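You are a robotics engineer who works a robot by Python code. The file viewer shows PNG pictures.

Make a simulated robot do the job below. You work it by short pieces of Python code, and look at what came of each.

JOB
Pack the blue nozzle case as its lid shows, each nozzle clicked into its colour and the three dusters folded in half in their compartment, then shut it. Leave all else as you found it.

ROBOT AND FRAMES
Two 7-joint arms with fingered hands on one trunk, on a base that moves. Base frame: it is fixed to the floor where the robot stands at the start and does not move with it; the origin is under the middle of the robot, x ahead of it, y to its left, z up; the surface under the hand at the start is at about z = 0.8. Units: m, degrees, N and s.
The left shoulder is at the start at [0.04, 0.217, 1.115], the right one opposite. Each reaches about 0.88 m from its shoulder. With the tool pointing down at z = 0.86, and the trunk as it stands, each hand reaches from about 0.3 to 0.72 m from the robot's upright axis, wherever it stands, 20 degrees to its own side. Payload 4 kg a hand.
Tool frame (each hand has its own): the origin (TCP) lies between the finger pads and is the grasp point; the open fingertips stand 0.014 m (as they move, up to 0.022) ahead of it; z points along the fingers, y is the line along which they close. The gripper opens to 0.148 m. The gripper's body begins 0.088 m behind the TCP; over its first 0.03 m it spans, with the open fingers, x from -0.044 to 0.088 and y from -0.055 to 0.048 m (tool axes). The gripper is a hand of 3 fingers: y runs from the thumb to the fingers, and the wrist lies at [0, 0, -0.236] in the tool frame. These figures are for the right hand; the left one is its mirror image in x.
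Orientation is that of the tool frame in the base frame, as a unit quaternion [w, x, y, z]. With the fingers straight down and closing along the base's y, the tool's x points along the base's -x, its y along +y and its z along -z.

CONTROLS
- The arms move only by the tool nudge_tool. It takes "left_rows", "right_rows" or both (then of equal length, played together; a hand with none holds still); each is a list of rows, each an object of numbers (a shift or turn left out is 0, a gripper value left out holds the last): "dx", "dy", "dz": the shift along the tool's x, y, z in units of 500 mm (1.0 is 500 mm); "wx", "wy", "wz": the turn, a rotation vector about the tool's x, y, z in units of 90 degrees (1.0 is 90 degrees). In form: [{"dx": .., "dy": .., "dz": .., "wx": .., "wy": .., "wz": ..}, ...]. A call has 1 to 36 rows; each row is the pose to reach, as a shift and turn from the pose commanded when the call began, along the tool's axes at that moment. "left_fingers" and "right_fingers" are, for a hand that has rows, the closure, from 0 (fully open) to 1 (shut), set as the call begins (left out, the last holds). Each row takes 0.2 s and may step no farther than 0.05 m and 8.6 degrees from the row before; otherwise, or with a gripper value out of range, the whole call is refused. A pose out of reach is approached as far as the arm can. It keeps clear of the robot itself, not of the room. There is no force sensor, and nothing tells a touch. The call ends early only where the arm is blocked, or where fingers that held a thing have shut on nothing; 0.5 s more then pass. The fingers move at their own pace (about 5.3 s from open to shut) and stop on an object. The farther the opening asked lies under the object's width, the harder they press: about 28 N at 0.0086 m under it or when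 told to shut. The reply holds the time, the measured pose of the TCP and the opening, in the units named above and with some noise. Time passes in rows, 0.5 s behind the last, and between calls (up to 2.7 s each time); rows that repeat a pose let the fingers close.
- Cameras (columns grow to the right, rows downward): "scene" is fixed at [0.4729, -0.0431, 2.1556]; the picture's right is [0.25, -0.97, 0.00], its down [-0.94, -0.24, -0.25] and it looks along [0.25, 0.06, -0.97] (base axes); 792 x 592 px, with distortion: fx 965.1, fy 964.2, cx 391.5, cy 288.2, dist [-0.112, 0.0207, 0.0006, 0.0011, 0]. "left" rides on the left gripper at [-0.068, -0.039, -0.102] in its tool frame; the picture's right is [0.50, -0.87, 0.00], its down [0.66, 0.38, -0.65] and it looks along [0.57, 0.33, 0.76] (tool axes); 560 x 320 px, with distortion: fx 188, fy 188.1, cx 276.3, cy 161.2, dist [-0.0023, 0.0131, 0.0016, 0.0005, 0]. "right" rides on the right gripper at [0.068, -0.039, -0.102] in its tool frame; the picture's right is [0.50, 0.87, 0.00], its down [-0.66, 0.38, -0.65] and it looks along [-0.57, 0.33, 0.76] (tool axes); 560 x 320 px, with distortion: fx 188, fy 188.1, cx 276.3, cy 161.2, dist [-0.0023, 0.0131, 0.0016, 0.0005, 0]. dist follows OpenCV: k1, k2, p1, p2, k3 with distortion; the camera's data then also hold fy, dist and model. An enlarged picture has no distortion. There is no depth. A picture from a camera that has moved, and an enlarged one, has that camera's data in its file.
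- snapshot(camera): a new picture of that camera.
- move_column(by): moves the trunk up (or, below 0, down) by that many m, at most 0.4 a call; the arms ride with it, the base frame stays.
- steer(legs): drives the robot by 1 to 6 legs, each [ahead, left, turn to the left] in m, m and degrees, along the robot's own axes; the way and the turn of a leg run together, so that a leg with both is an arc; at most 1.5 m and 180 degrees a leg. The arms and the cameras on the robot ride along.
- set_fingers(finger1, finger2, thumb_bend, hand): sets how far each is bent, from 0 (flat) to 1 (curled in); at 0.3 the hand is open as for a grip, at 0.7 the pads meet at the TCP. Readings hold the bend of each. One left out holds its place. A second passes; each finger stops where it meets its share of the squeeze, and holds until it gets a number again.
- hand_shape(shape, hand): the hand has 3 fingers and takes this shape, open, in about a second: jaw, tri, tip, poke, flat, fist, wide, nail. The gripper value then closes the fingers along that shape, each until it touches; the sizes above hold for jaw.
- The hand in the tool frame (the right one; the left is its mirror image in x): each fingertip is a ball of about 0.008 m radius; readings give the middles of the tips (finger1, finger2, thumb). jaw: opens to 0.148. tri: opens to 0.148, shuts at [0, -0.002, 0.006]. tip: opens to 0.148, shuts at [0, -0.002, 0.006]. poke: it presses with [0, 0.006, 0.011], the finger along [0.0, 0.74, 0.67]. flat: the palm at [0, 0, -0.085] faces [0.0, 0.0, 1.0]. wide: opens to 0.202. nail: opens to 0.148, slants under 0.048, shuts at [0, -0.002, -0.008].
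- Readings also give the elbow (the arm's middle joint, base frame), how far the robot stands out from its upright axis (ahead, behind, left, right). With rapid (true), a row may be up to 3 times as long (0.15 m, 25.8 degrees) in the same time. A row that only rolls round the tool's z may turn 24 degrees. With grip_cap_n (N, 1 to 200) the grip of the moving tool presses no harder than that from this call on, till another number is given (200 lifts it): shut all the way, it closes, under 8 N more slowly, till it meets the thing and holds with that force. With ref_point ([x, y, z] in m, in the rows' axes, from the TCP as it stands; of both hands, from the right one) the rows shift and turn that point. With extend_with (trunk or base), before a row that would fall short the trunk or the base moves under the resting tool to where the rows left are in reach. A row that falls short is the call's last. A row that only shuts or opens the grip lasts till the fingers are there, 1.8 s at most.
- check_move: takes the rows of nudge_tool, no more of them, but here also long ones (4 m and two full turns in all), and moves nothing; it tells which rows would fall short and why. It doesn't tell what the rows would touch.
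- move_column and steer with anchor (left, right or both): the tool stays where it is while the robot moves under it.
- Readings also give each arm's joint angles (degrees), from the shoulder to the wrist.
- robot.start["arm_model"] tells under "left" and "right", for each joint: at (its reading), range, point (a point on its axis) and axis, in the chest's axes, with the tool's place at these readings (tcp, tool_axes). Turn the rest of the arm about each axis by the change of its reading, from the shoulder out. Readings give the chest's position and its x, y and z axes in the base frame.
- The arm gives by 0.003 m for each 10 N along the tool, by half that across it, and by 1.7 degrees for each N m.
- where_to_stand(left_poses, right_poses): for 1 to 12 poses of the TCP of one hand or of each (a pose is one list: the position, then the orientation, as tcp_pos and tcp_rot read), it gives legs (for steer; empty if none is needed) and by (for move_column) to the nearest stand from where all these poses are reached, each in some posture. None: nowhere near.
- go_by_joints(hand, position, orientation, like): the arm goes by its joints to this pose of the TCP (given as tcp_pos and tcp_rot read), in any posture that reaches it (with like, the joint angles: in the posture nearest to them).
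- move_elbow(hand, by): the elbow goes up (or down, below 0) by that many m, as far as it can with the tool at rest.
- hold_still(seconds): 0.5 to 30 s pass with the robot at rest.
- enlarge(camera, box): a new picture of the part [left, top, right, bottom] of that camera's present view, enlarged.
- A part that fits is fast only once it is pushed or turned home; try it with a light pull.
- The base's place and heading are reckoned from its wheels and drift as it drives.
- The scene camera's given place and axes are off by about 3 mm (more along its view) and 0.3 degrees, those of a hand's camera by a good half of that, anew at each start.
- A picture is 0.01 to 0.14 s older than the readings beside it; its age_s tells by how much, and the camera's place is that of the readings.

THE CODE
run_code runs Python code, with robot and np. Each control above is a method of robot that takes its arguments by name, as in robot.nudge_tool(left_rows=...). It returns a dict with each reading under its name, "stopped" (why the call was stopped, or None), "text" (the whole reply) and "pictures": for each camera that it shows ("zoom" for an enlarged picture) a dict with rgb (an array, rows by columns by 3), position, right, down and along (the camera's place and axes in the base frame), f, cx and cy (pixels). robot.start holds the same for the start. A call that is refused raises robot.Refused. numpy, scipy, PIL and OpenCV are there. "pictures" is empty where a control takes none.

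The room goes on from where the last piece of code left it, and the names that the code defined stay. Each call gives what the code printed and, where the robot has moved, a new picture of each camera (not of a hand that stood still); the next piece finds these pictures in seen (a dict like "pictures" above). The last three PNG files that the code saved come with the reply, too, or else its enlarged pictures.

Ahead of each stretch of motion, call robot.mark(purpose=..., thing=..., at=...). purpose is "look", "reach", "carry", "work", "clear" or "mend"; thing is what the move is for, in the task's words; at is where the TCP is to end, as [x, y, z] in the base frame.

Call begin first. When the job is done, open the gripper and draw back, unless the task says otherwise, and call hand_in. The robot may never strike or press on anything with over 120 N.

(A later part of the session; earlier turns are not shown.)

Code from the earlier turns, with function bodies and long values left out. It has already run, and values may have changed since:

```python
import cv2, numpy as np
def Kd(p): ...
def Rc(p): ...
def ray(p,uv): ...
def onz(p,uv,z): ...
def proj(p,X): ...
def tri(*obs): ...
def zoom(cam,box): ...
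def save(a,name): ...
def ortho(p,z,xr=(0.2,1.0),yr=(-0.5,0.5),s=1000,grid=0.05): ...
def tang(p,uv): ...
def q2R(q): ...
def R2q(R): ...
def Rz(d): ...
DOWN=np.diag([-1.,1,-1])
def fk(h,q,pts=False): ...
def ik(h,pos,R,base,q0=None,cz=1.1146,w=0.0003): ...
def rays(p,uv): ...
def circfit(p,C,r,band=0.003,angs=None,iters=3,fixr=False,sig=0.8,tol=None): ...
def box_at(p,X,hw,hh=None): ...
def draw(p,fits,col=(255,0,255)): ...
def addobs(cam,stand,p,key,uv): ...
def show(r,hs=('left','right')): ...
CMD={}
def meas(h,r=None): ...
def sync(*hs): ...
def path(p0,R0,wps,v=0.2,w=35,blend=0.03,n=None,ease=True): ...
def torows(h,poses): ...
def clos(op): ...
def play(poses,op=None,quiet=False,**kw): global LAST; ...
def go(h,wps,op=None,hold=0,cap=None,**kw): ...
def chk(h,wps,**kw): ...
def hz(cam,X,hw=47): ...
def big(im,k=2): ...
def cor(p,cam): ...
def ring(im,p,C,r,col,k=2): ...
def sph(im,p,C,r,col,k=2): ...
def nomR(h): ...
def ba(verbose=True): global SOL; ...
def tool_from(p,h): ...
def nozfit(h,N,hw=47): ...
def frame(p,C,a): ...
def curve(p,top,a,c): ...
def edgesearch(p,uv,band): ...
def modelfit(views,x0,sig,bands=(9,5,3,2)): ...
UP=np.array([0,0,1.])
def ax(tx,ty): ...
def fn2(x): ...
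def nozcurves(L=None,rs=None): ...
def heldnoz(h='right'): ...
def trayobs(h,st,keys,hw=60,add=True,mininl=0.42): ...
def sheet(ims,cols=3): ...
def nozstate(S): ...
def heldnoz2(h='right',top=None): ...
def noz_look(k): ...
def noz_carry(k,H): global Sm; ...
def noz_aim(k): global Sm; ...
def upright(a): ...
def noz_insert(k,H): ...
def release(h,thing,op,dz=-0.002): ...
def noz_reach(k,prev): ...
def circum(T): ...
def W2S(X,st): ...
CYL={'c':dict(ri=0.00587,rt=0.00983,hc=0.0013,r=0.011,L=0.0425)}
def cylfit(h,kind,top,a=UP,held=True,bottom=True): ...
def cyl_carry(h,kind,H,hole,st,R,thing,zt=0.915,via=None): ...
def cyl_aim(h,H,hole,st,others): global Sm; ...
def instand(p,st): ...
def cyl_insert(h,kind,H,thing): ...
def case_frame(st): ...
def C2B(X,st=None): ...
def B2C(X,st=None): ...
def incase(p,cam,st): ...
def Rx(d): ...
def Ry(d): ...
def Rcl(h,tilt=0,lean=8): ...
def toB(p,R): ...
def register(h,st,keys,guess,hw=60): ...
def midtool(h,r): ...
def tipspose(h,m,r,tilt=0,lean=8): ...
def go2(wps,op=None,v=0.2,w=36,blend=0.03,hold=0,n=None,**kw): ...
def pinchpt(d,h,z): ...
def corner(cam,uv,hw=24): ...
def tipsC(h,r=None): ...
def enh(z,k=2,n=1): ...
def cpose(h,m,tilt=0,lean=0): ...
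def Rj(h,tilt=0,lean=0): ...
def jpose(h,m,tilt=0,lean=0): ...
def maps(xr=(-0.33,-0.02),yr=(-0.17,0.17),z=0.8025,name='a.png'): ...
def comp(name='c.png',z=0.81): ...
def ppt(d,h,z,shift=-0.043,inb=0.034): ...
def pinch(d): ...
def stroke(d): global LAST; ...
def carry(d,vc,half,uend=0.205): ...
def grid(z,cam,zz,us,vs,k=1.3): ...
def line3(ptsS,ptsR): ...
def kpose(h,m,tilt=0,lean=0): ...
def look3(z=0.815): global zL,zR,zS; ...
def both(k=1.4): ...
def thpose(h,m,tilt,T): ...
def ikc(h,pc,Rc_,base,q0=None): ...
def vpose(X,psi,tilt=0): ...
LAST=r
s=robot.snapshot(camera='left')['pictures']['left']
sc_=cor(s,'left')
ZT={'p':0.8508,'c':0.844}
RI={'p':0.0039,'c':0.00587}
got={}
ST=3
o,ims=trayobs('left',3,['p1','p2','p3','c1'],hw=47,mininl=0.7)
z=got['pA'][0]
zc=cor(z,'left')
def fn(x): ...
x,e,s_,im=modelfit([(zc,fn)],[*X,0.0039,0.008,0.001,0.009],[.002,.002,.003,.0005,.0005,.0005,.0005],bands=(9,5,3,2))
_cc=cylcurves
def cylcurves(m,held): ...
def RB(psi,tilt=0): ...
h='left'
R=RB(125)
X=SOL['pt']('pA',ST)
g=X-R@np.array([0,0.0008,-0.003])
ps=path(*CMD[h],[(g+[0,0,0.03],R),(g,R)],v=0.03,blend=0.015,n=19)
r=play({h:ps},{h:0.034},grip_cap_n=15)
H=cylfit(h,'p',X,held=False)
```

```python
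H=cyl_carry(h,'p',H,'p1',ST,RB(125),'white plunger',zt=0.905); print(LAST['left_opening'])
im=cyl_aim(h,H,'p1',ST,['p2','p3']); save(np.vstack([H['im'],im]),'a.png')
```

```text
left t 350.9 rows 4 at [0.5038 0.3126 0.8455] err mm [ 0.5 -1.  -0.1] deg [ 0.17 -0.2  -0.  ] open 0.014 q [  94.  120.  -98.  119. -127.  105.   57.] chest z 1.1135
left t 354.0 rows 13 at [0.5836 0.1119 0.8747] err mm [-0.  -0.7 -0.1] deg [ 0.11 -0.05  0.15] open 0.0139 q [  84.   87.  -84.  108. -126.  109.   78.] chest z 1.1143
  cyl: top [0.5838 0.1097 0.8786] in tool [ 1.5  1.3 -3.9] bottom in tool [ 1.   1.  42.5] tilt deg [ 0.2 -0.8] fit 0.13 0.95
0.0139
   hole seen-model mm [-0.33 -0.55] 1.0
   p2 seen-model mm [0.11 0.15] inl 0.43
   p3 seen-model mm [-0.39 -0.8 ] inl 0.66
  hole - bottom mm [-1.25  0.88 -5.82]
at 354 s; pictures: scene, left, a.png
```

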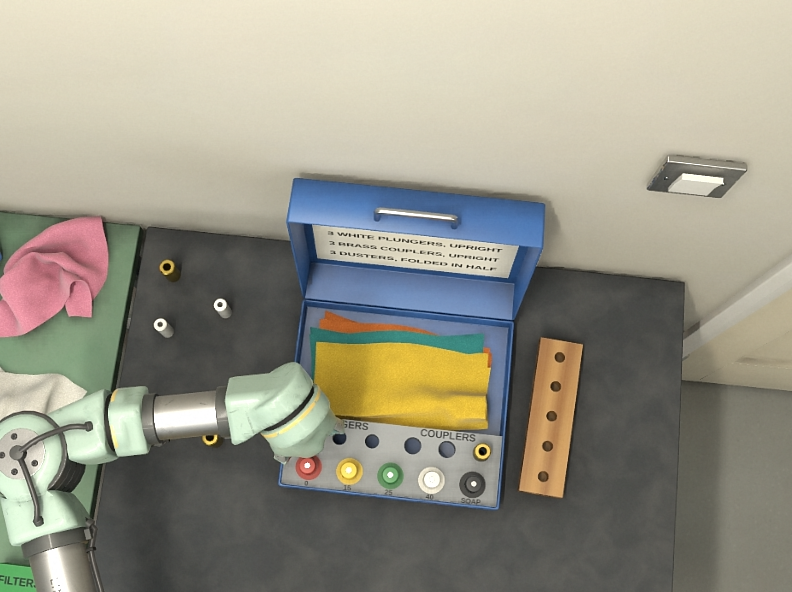

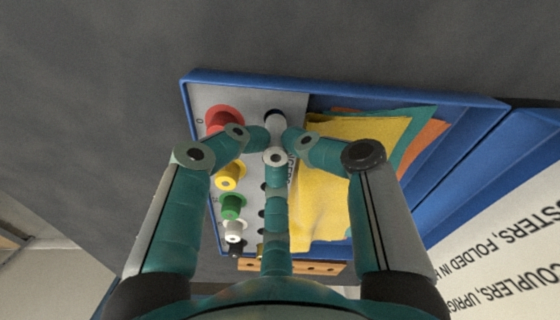

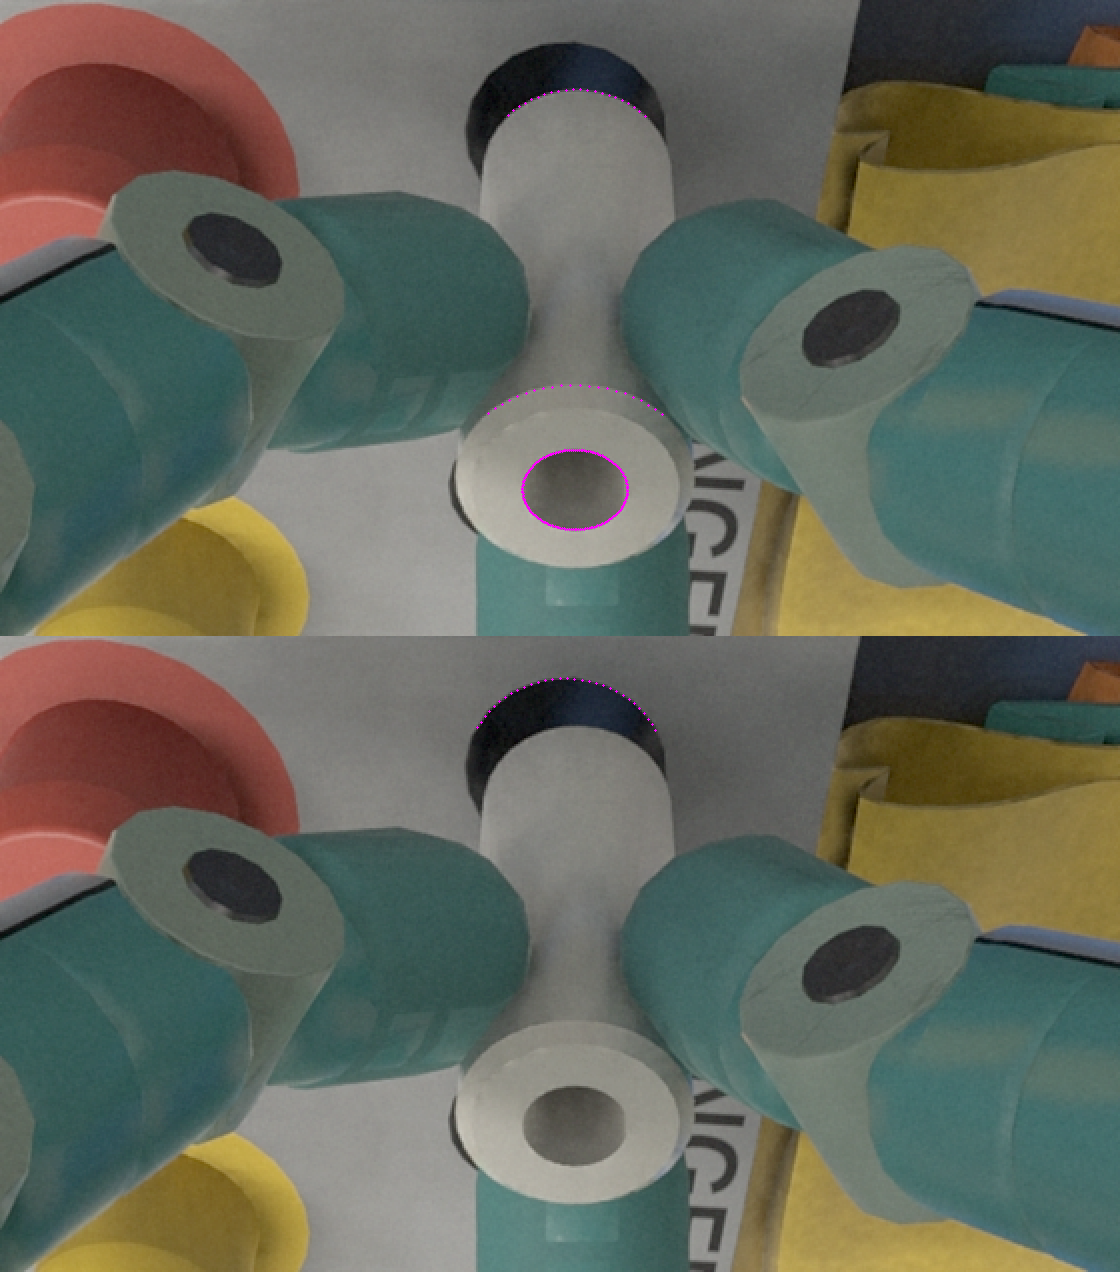

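```python
H2,ok=cyl_insert(h,'p',H,'white plunger'); save(H2['im'],'a.png'); print(ok,LAST['left_opening'])
```

```text
left t 355.1 rows 4 at [0.5826 0.1127 0.8617] err mm [ 0.3 -1.4 -0.3] deg [0.04 0.   0.15] open 0.014 q [  82.   88.  -85.  109. -124.  105.   80.] chest z 1.1143
  cyl: top [0.583  0.1094 0.8644] in tool [ 2.4  2.  -2.7] bottom in tool [ 2.7  2.  43.7] tilt deg [-0.5  1. ] fit 0.01 0.99
  depth in hole mm 8.5
left t 356.2 rows 3 at [0.5818 0.1126 0.8489] err mm [-0.5 -1.5 -0.3] deg [0.04 0.   0.15] open 0.014 q [  80.   88.  -86.  109. -124.  102.   81.] chest z 1.1143
  cyl: top [0.5821 0.1096 0.8515] in tool [ 2.3  2.  -2.8] bottom in tool [ 2.8  1.9 43.6] tilt deg [-0.6  1.2] fit 0.2 0.98
  foot z 0.8051
True 0.014
at 356 s; pictures: scene, left, a.png
```

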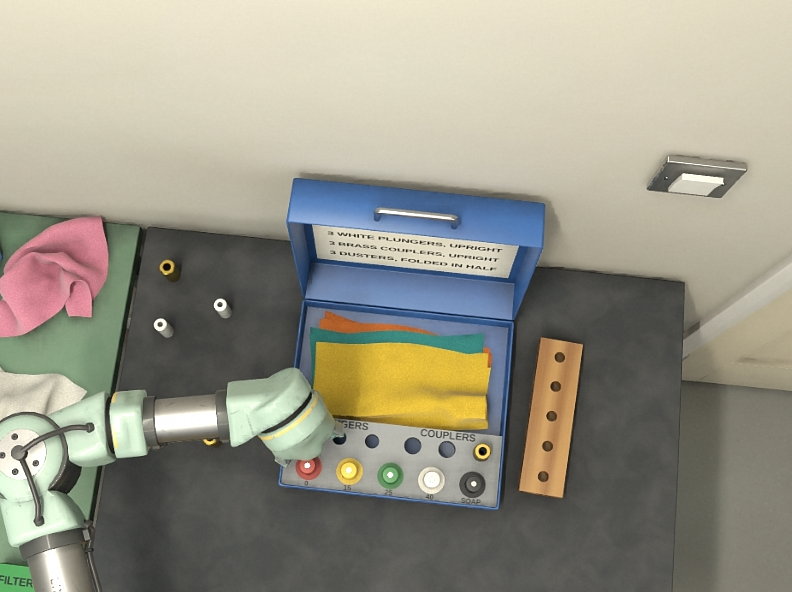

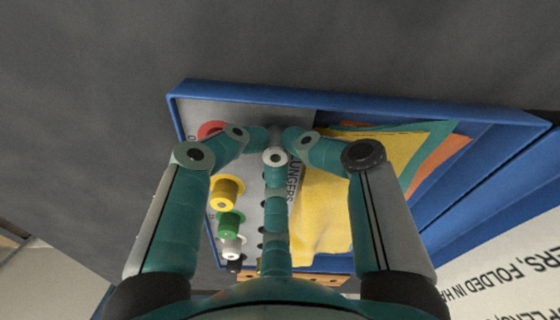

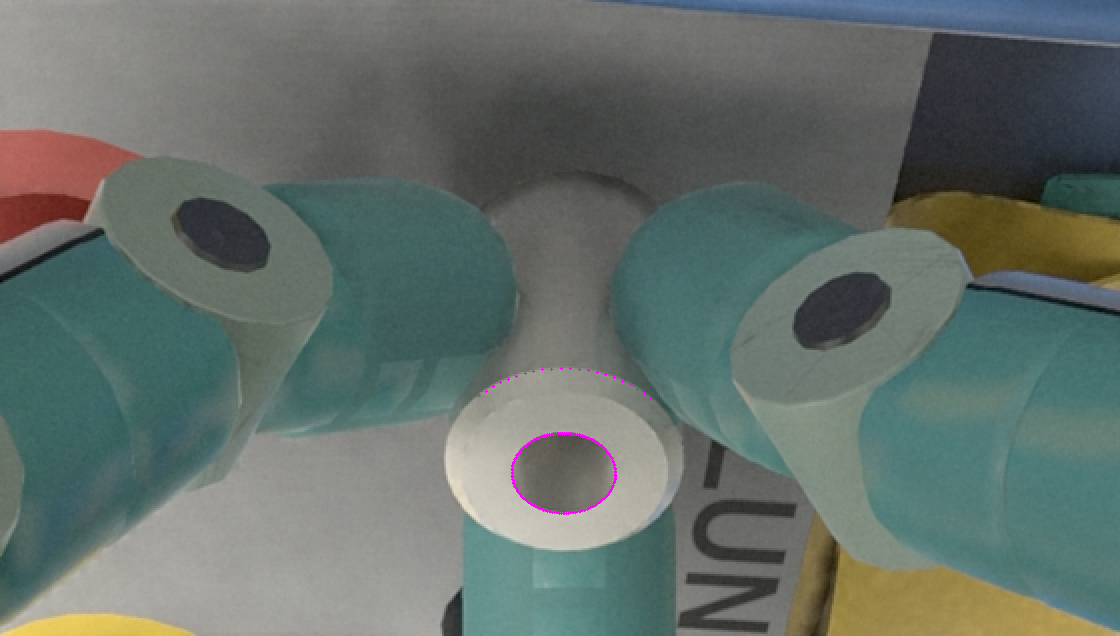

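```python
NAMEK={'p':'white plunger','c':'brass coupler'}
def nxt(prev,key,psi,tilt=0,via=None,zt=0.888):
    h='left'; c,R0=CMD[h]; kind=key[0]; R=RB(psi,tilt); X=SOL['pt'](key,ST); g=X-R@np.array([0,0.0003,-0.003])
    op={'p':0.032,'c':0.036}[kind]
    robot.mark(purpose='clear',thing=NAMEK[prev],at=[c[0],c[1],zt])
    ps=[(c,R0)]*3+[(c+[0,0,d],R0) for d in (0.004,0.016)]
    W=[(np.r_[c[:2],zt],R0)]+(via or [])+[(np.r_[g[:2],zt],R),(g,R)]
    p2=path(c+[0,0,0.016],R0,W,v=0.18,blend=0.02)
    t=robot.check_move(left_rows=torows(h,ps+p2))['text']
    if 'every row' not in t: print(t); return None
    play({h:ps},{h:op},quiet=True)
    robot.mark(purpose='reach',thing=NAMEK[kind],at=g.tolist())
    play({h:p2})
    return cylfit(h,kind,X,held=False)
H=nxt('p','pB',140)
if H: save(H['im'],'a.png')
```

```text
left t 361.3 rows 11 at [0.6741 0.3498 0.8452] err mm [-0.1 -0.6 -0.2] deg [ 0.06  0.22 -0.02] open 0.0307 q [  84.   99.  -92.   72. -117.   99.   49.] chest z 1.1141
  cyl: top [0.6744 0.3494 0.8484] in tool [ 0.2  0.2 -3.4] bottom in tool [ 0.1  0.2 43. ] tilt deg [ 0.2 -0.2] fit 0.24 1.0
at 361 s; pictures: scene, left, a.png
```

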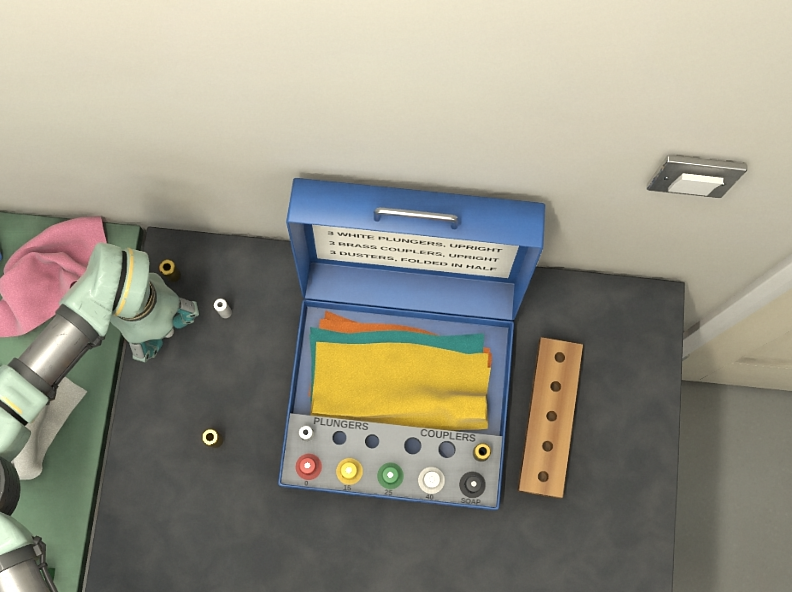

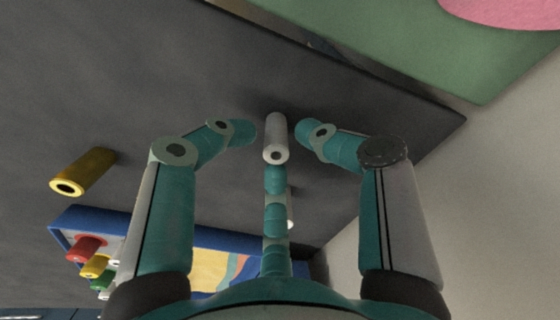

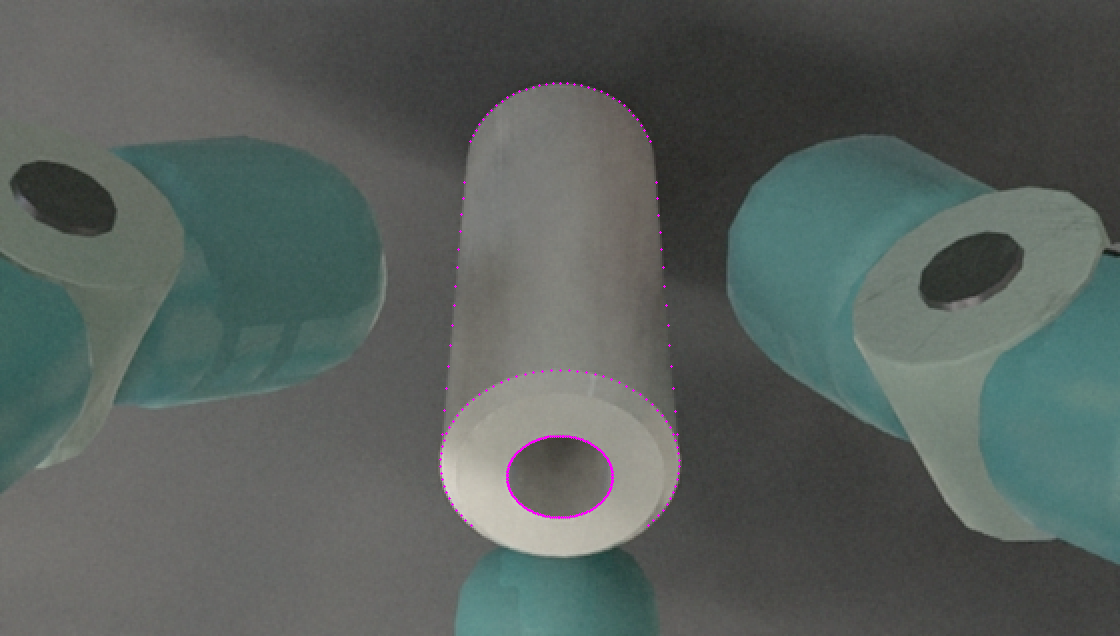

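```python
H=cyl_carry(h,'p',H,'p2',ST,RB(140),'white plunger',zt=0.908); print(LAST['left_opening'])
im=cyl_aim(h,H,'p2',ST,['p3']); save(np.vstack([H['im'],im]),'a.png')
```

```text
left t 363.1 rows 4 at [0.6746 0.3495 0.8454] err mm [-0.  -1.3 -0.4] deg [ 0.06  0.22 -0.02] open 0.0115 q [  84.   99.  -92.   72. -117.   99.   49.] chest z 1.1141
left t 366.5 rows 15 at [0.59   0.0672 0.8746] err mm [-0.2 -1.1 -0.2] deg [ 0.17  0.19 -0.02] open 0.0116 q [  83.   80.  -83.  105. -127.  111.   95.] chest z 1.1152
  cyl: top [0.5894 0.0645 0.8784] in tool [ 0.7  2.8 -3.9] bottom in tool [ 0.6  2.  42.5] tilt deg [-0.3 -1.1] fit 0.06 0.96
0.0116
   hole seen-model mm [-0.18 -0.25] 1.0
   p3 seen-model mm [-0.21 -0.36] inl 0.49
  hole - bottom mm [-0.23  1.67 -5.6 ]
at 367 s; pictures: scene, left, a.png
```

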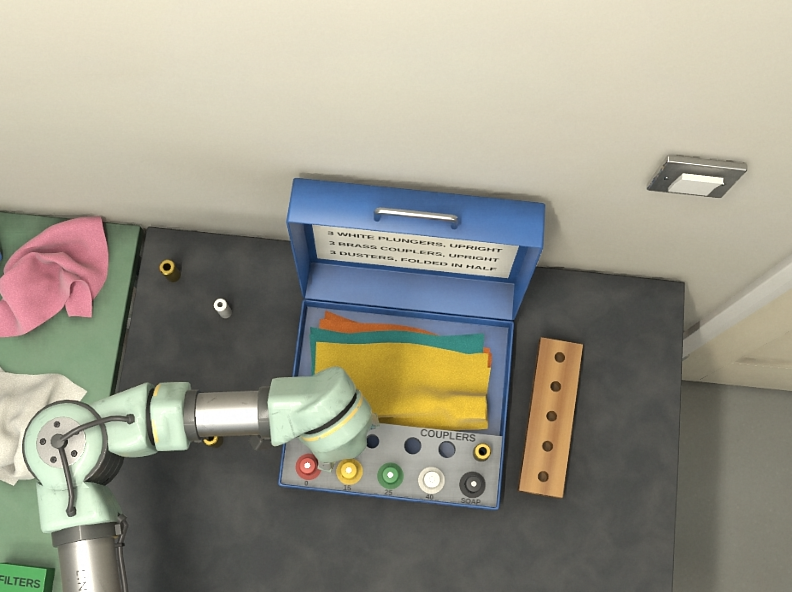

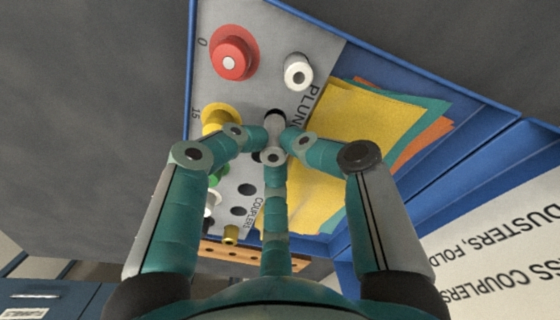

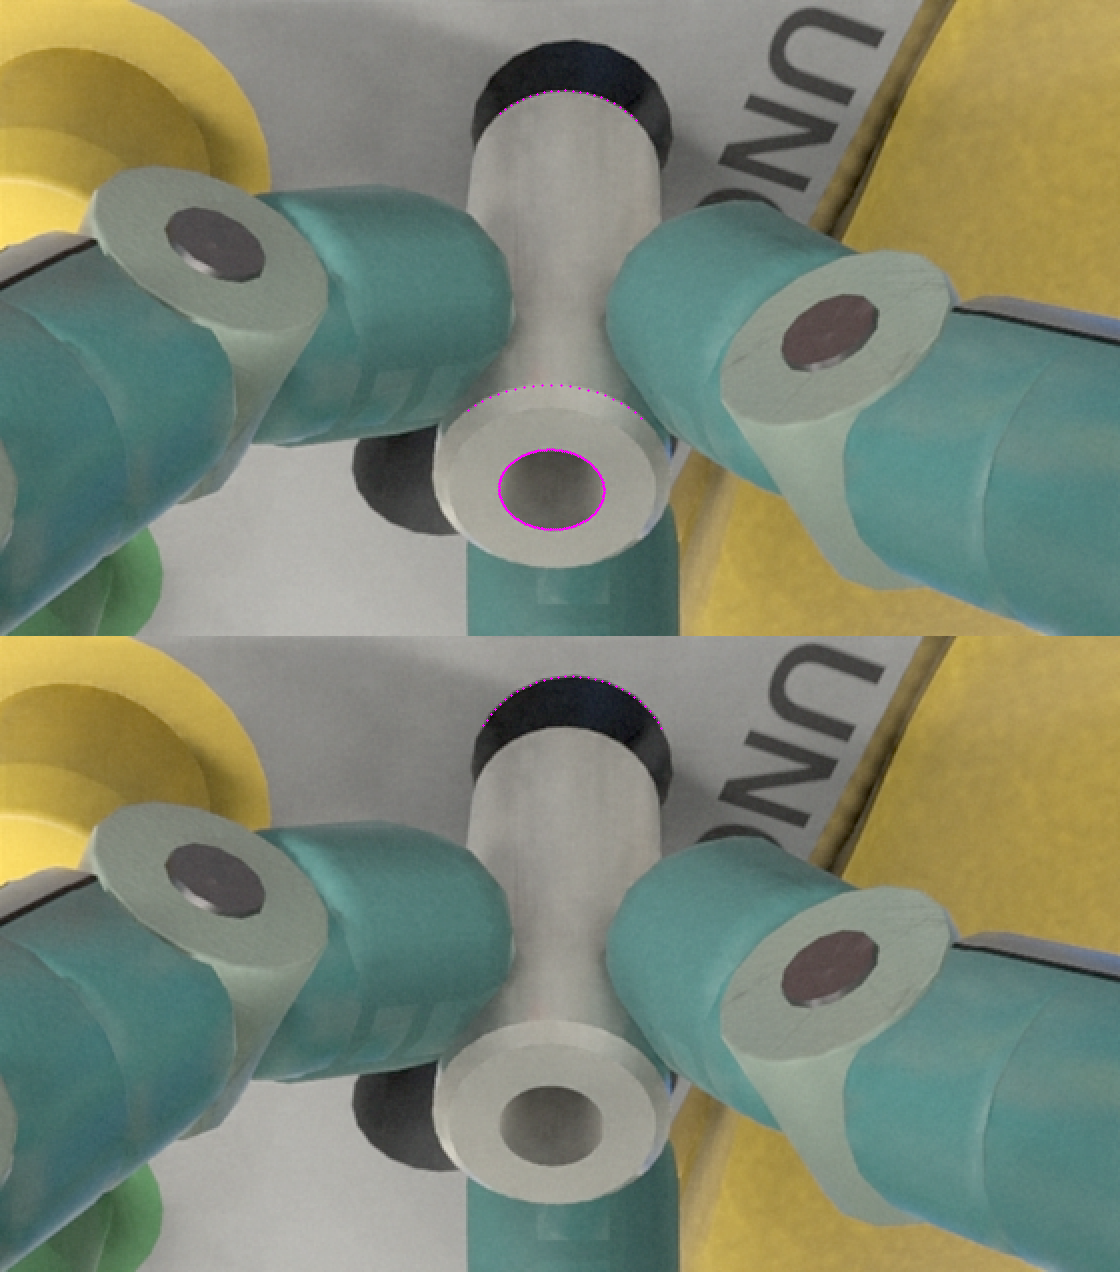

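```python
H2,ok=cyl_insert(h,'p',H,'white plunger'); save(H2['im'],'b.png')
if ok and H2['top'][2]-0.0464<0.8075:
    H=nxt('p','pC',150)
    if H: save(H['im'],'a.png')
```

```text
left t 367.8 rows 4 at [0.5906 0.0696 0.8618] err mm [ 0.5 -1.2 -0.4] deg [ 0.2   0.23 -0.02] open 0.0116 q [  81.   81.  -83.  105. -125.  107.   96.] chest z 1.1152
  cyl: top [0.5907 0.0652 0.8636] in tool [ 2.2  3.7 -1.8] bottom in tool [ 3.8  3.9 44.6] tilt deg [-1.1  2.1] fit 0.23 0.97
  depth in hole mm 9.2
left t 368.9 rows 3 at [0.5897 0.0693 0.8496] err mm [-0.4 -1.5 -0.5] deg [ 0.17  0.12 -0.02] open 0.0115 q [  79.   81.  -83.  105. -125.  104.   98.] chest z 1.1152
  cyl: top [0.5896 0.0653 0.852 ] in tool [ 1.8  3.6 -2.4] bottom in tool [ 2.8  3.4 44. ] tilt deg [-0.7  1.3] fit 0.24 0.99
  foot z 0.8056
left t 373.8 rows 11 at [0.7231 0.2764 0.8456] err mm [ 0.1 -0.9  0.2] deg [ 0.34 -0.06 -0.13] open 0.0317 q [  75.   87.  -81.   63. -120.  102.   60.] chest z 1.1152
  cyl: top [0.7232 0.2762 0.8484] in tool [-0.1  0.1 -2.9] bottom in tool [-0.3  0.4 43.5] tilt deg [ 0.3 -0.1] fit 0.25 0.94
at 374 s; pictures: scene, left, b.png, a.png
```

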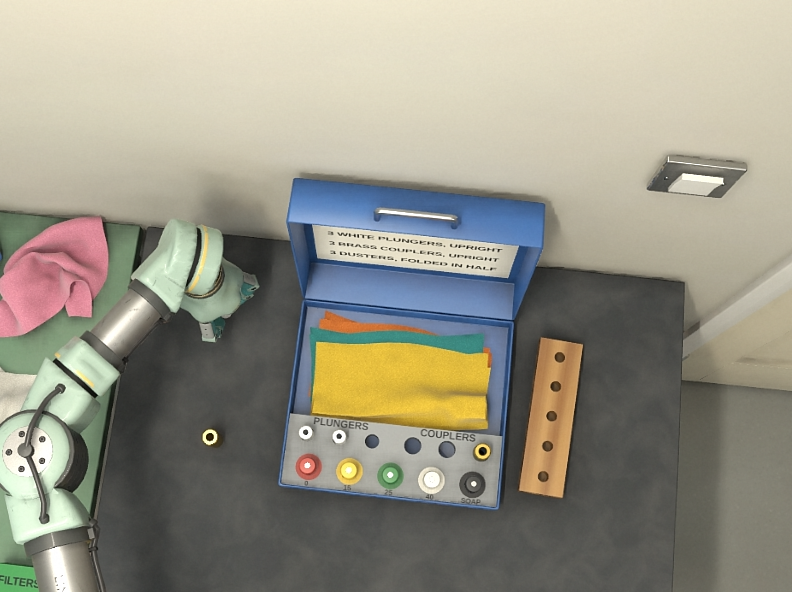

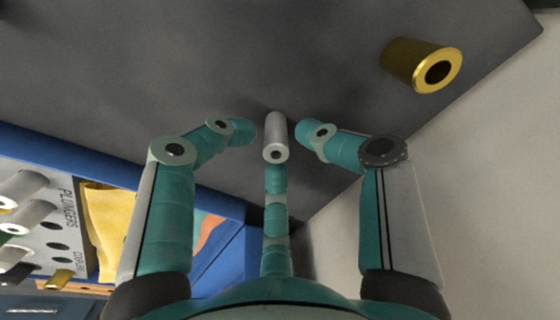

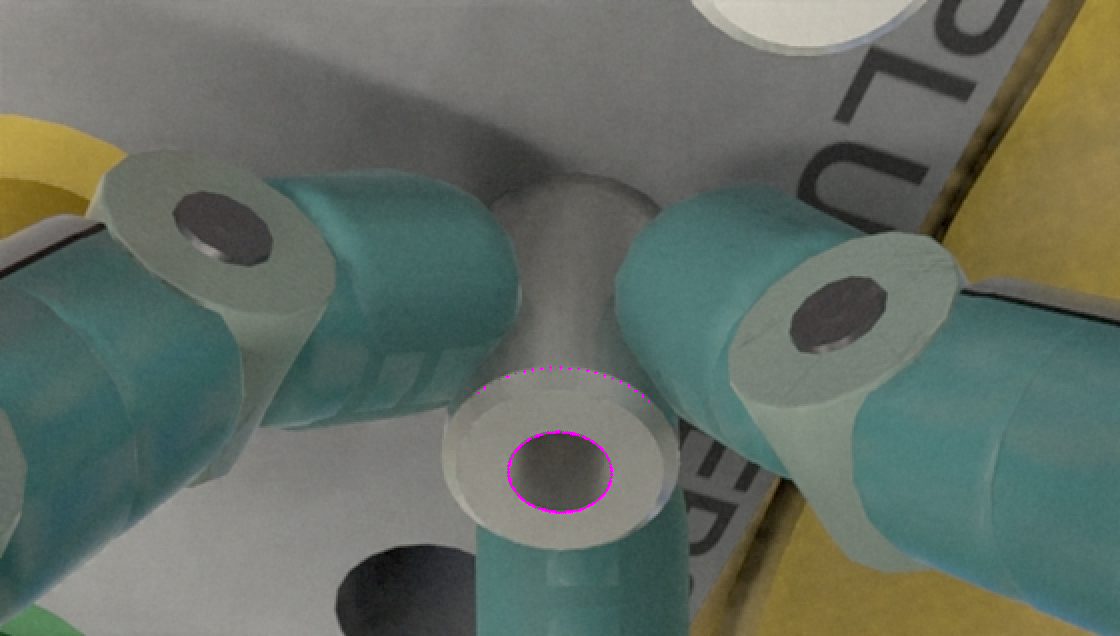

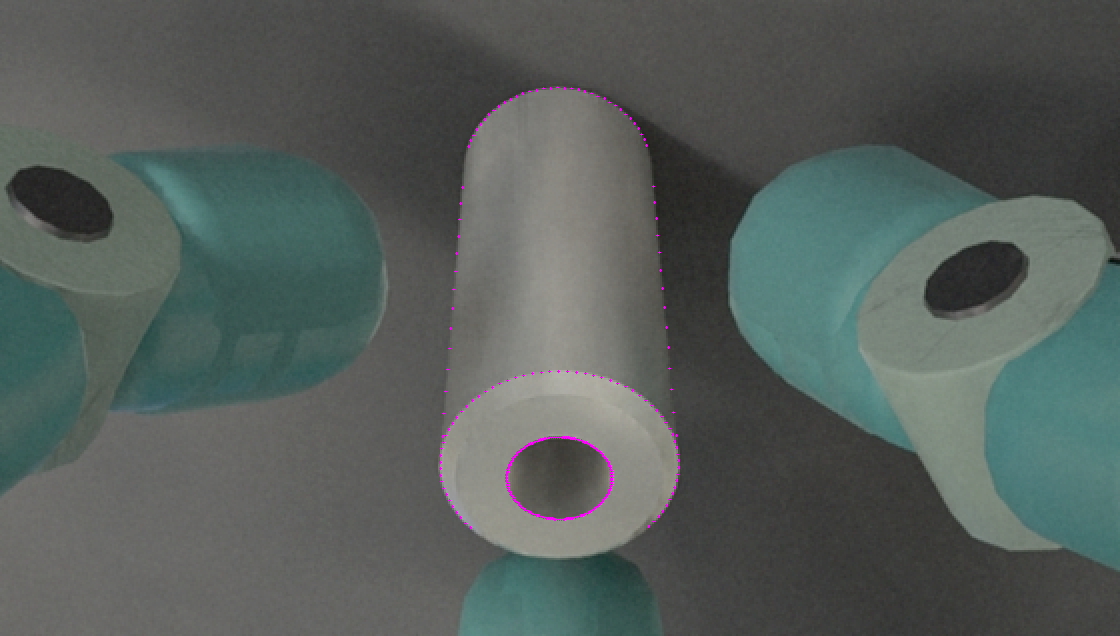

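```python
H=cyl_carry(h,'p',H,'p3',ST,RB(150),'white plunger',zt=0.908,via=[(C2B([0.125,0.175,0.908]),RB(150))]); print(LAST['left_opening'])
im=cyl_aim(h,H,'p3',ST,['c1']); save(np.vstack([H['im'],im]),'a.png')
```

```text
left t 375.8 rows 4 at [0.7235 0.2768 0.845 ] err mm [ 0.4 -1.2 -0.3] deg [ 0.34 -0.06 -0.13] open 0.0136 q [  75.   86.  -81.   62. -120.  102.   60.] chest z 1.1152
left t 379.3 rows 15 at [0.5964 0.0226 0.8741] err mm [-0.4 -1.4 -0.7] deg [ 0.09 -0.13 -0.13] open 0.0133 q [  78.   73.  -75.  101. -131.  115.  106.] chest z 1.115
  cyl: top [0.5957 0.0224 0.8784] in tool [-0.9  0.5 -4.3] bottom in tool [-1.2  0.6 42.1] tilt deg [ 0.3 -0.1] fit 0.06 0.98
0.0133
   hole seen-model mm [-0.1  -0.55] 1.0
   c1 seen-model mm [-0.09 -0.74] inl 0.92
  hole - bottom mm [ 0.77 -0.14 -5.61]
at 379 s; pictures: scene, left, a.png
```

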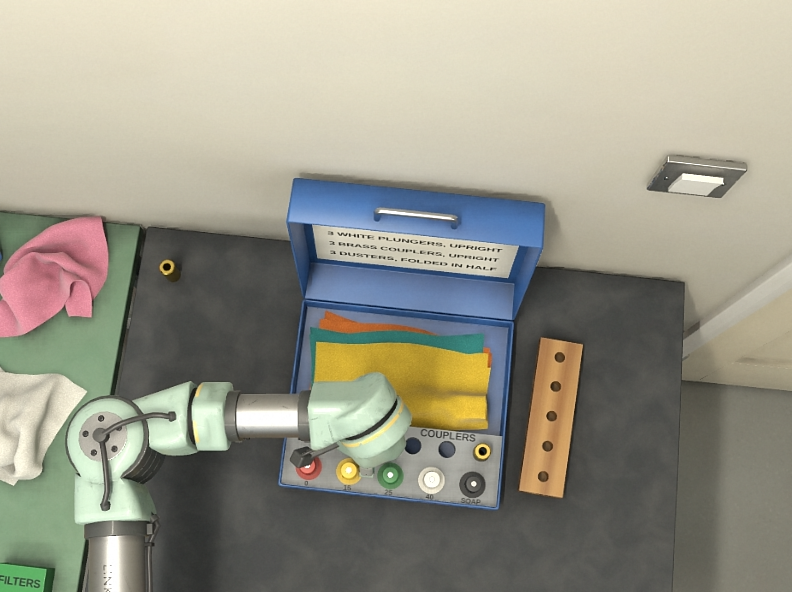

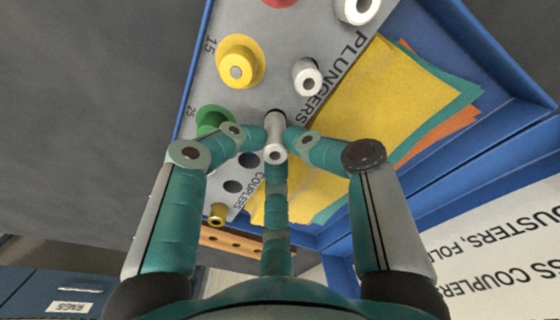

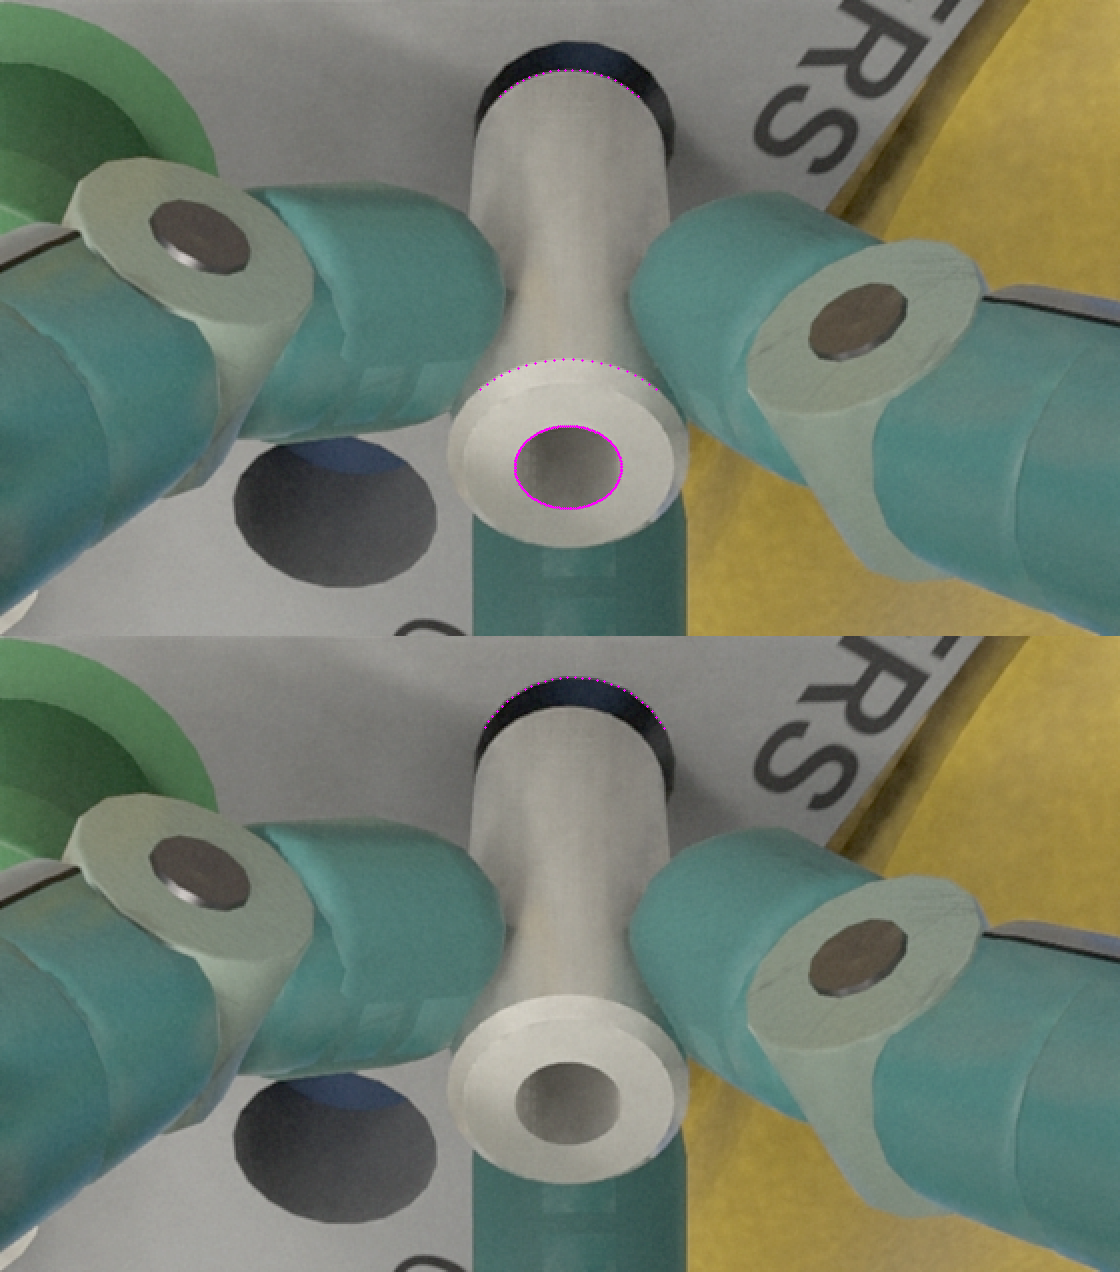

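```python
H2,ok=cyl_insert(h,'p',H,'white plunger'); save(H2['im'],'b.png')
if ok and H2['top'][2]-0.0464<0.8075:
    H=nxt('p','cA',160)
    if H: save(H['im'],'a.png')
```

```text
left t 380.5 rows 4 at [0.597  0.0228 0.8622] err mm [-0.3 -1.1 -0. ] deg [ 0.08  0.3  -0.01] open 0.0133 q [  76.   73.  -74.  101. -131.  113.  107.] chest z 1.115
  cyl: top [0.5968 0.0222 0.8654] in tool [-0.3  0.7 -3.2] bottom in tool [ 0.4  1.6 43.2] tilt deg [-0.4  1.3] fit 0.02 1.0
  depth in hole mm 7.5
left t 381.4 rows 3 at [0.597  0.0226 0.8481] err mm [-0.3 -1.3 -0.4] deg [ 0.08  0.3  -0.01] open 0.0133 q [  74.   73.  -74.  101. -131.  110.  108.] chest z 1.115
  cyl: top [0.597  0.022  0.8513] in tool [-0.2  0.7 -3.2] bottom in tool [ 0.5  1.5 43.2] tilt deg [-0.5  1.2] fit 0.01 1.0
  foot z 0.8049
left t 386.4 rows 11 at [0.5426 0.2363 0.841 ] err mm [-0.4 -0.4 -0.5] deg [0.   0.   0.05] open 0.0358 q [  75.  107.  -87.  116. -119.   93.  108.] chest z 1.1161
  cyl: top [0.5434 0.236  0.8446] in tool [ 0.5  0.2 -3.6] bottom in tool [ 0.3  0.2 38.9] tilt deg [ 0.2 -0.1] fit 0.25 0.95
at 386 s; pictures: scene, left, b.png, a.png
```

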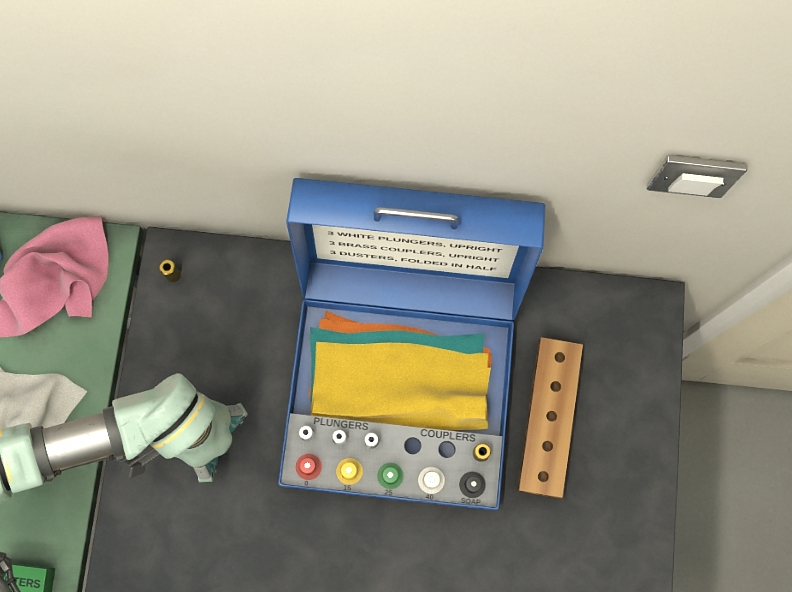

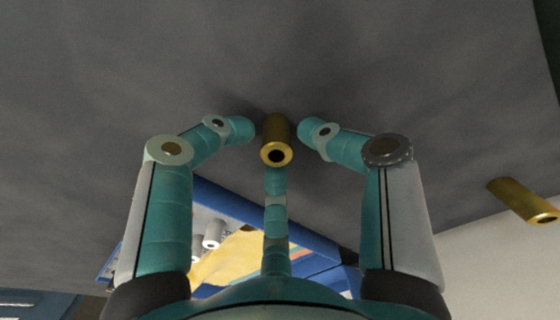

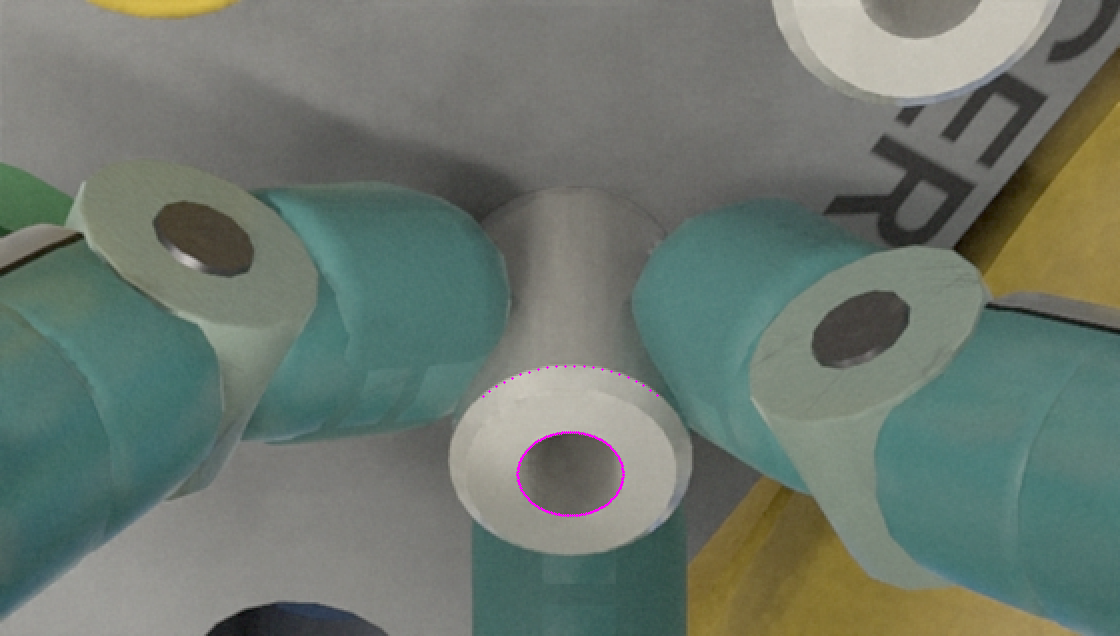

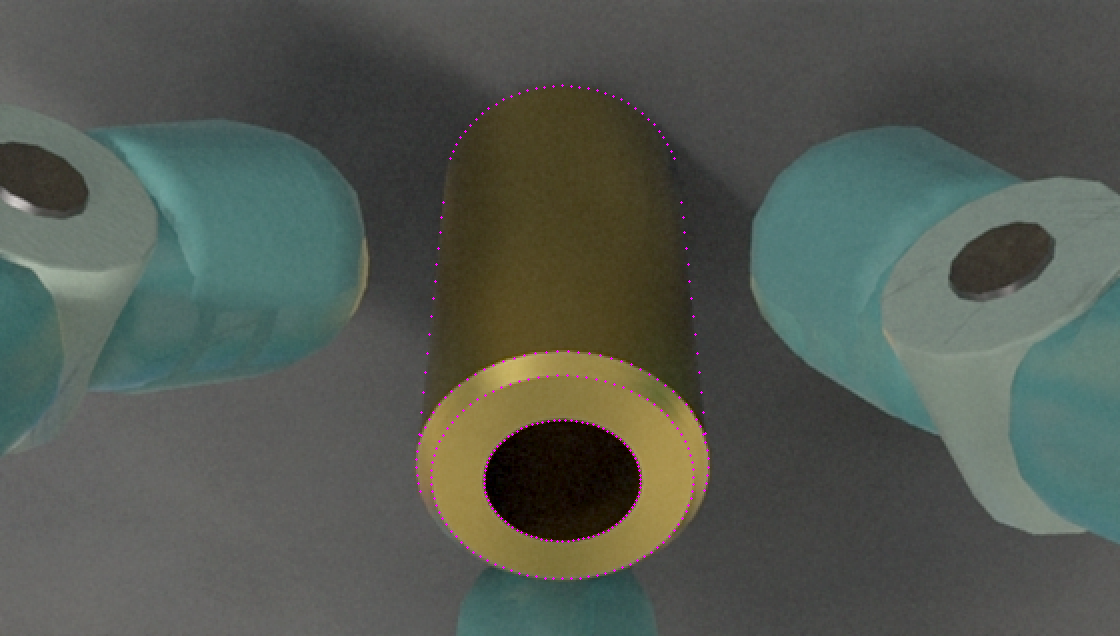

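```python
H=cyl_carry(h,'c',H,'c2',ST,RB(160),'brass coupler',zt=0.908); print(LAST['left_opening'])
im=cyl_aim(h,H,'c2',ST,['c1']); save(np.vstack([H['im'],im]),'a.png')
```

```text
left t 388.5 rows 4 at [0.544  0.2359 0.8414] err mm [ 0.4 -1.2 -0.8] deg [ 0.    0.   -0.06] open 0.0175 q [  75.  106.  -87.  116. -119.   93.  108.] chest z 1.116
left t 392.3 rows 16 at [ 0.6115 -0.0794  0.871 ] err mm [-0.7 -1.6  0.1] deg [0.   0.   0.05] open 0.0175 q [  76.   56.  -69.   87. -140.  122.  113.] chest z 1.116
  cyl: top [ 0.6093 -0.0782  0.8746] in tool [-2.7 -0.7 -3.7] bottom in tool [-1.8  0.3 38.8] tilt deg [-1.   1.6] fit 0.02 0.99
0.0175
   hole seen-model mm [-0.18 -0.38] 1.0
   c1 seen-model mm [-0.23 -0.33] inl 1.0
  hole - bottom mm [ 1.73 -0.02 -5.72]
at 392 s; pictures: scene, left, a.png
```

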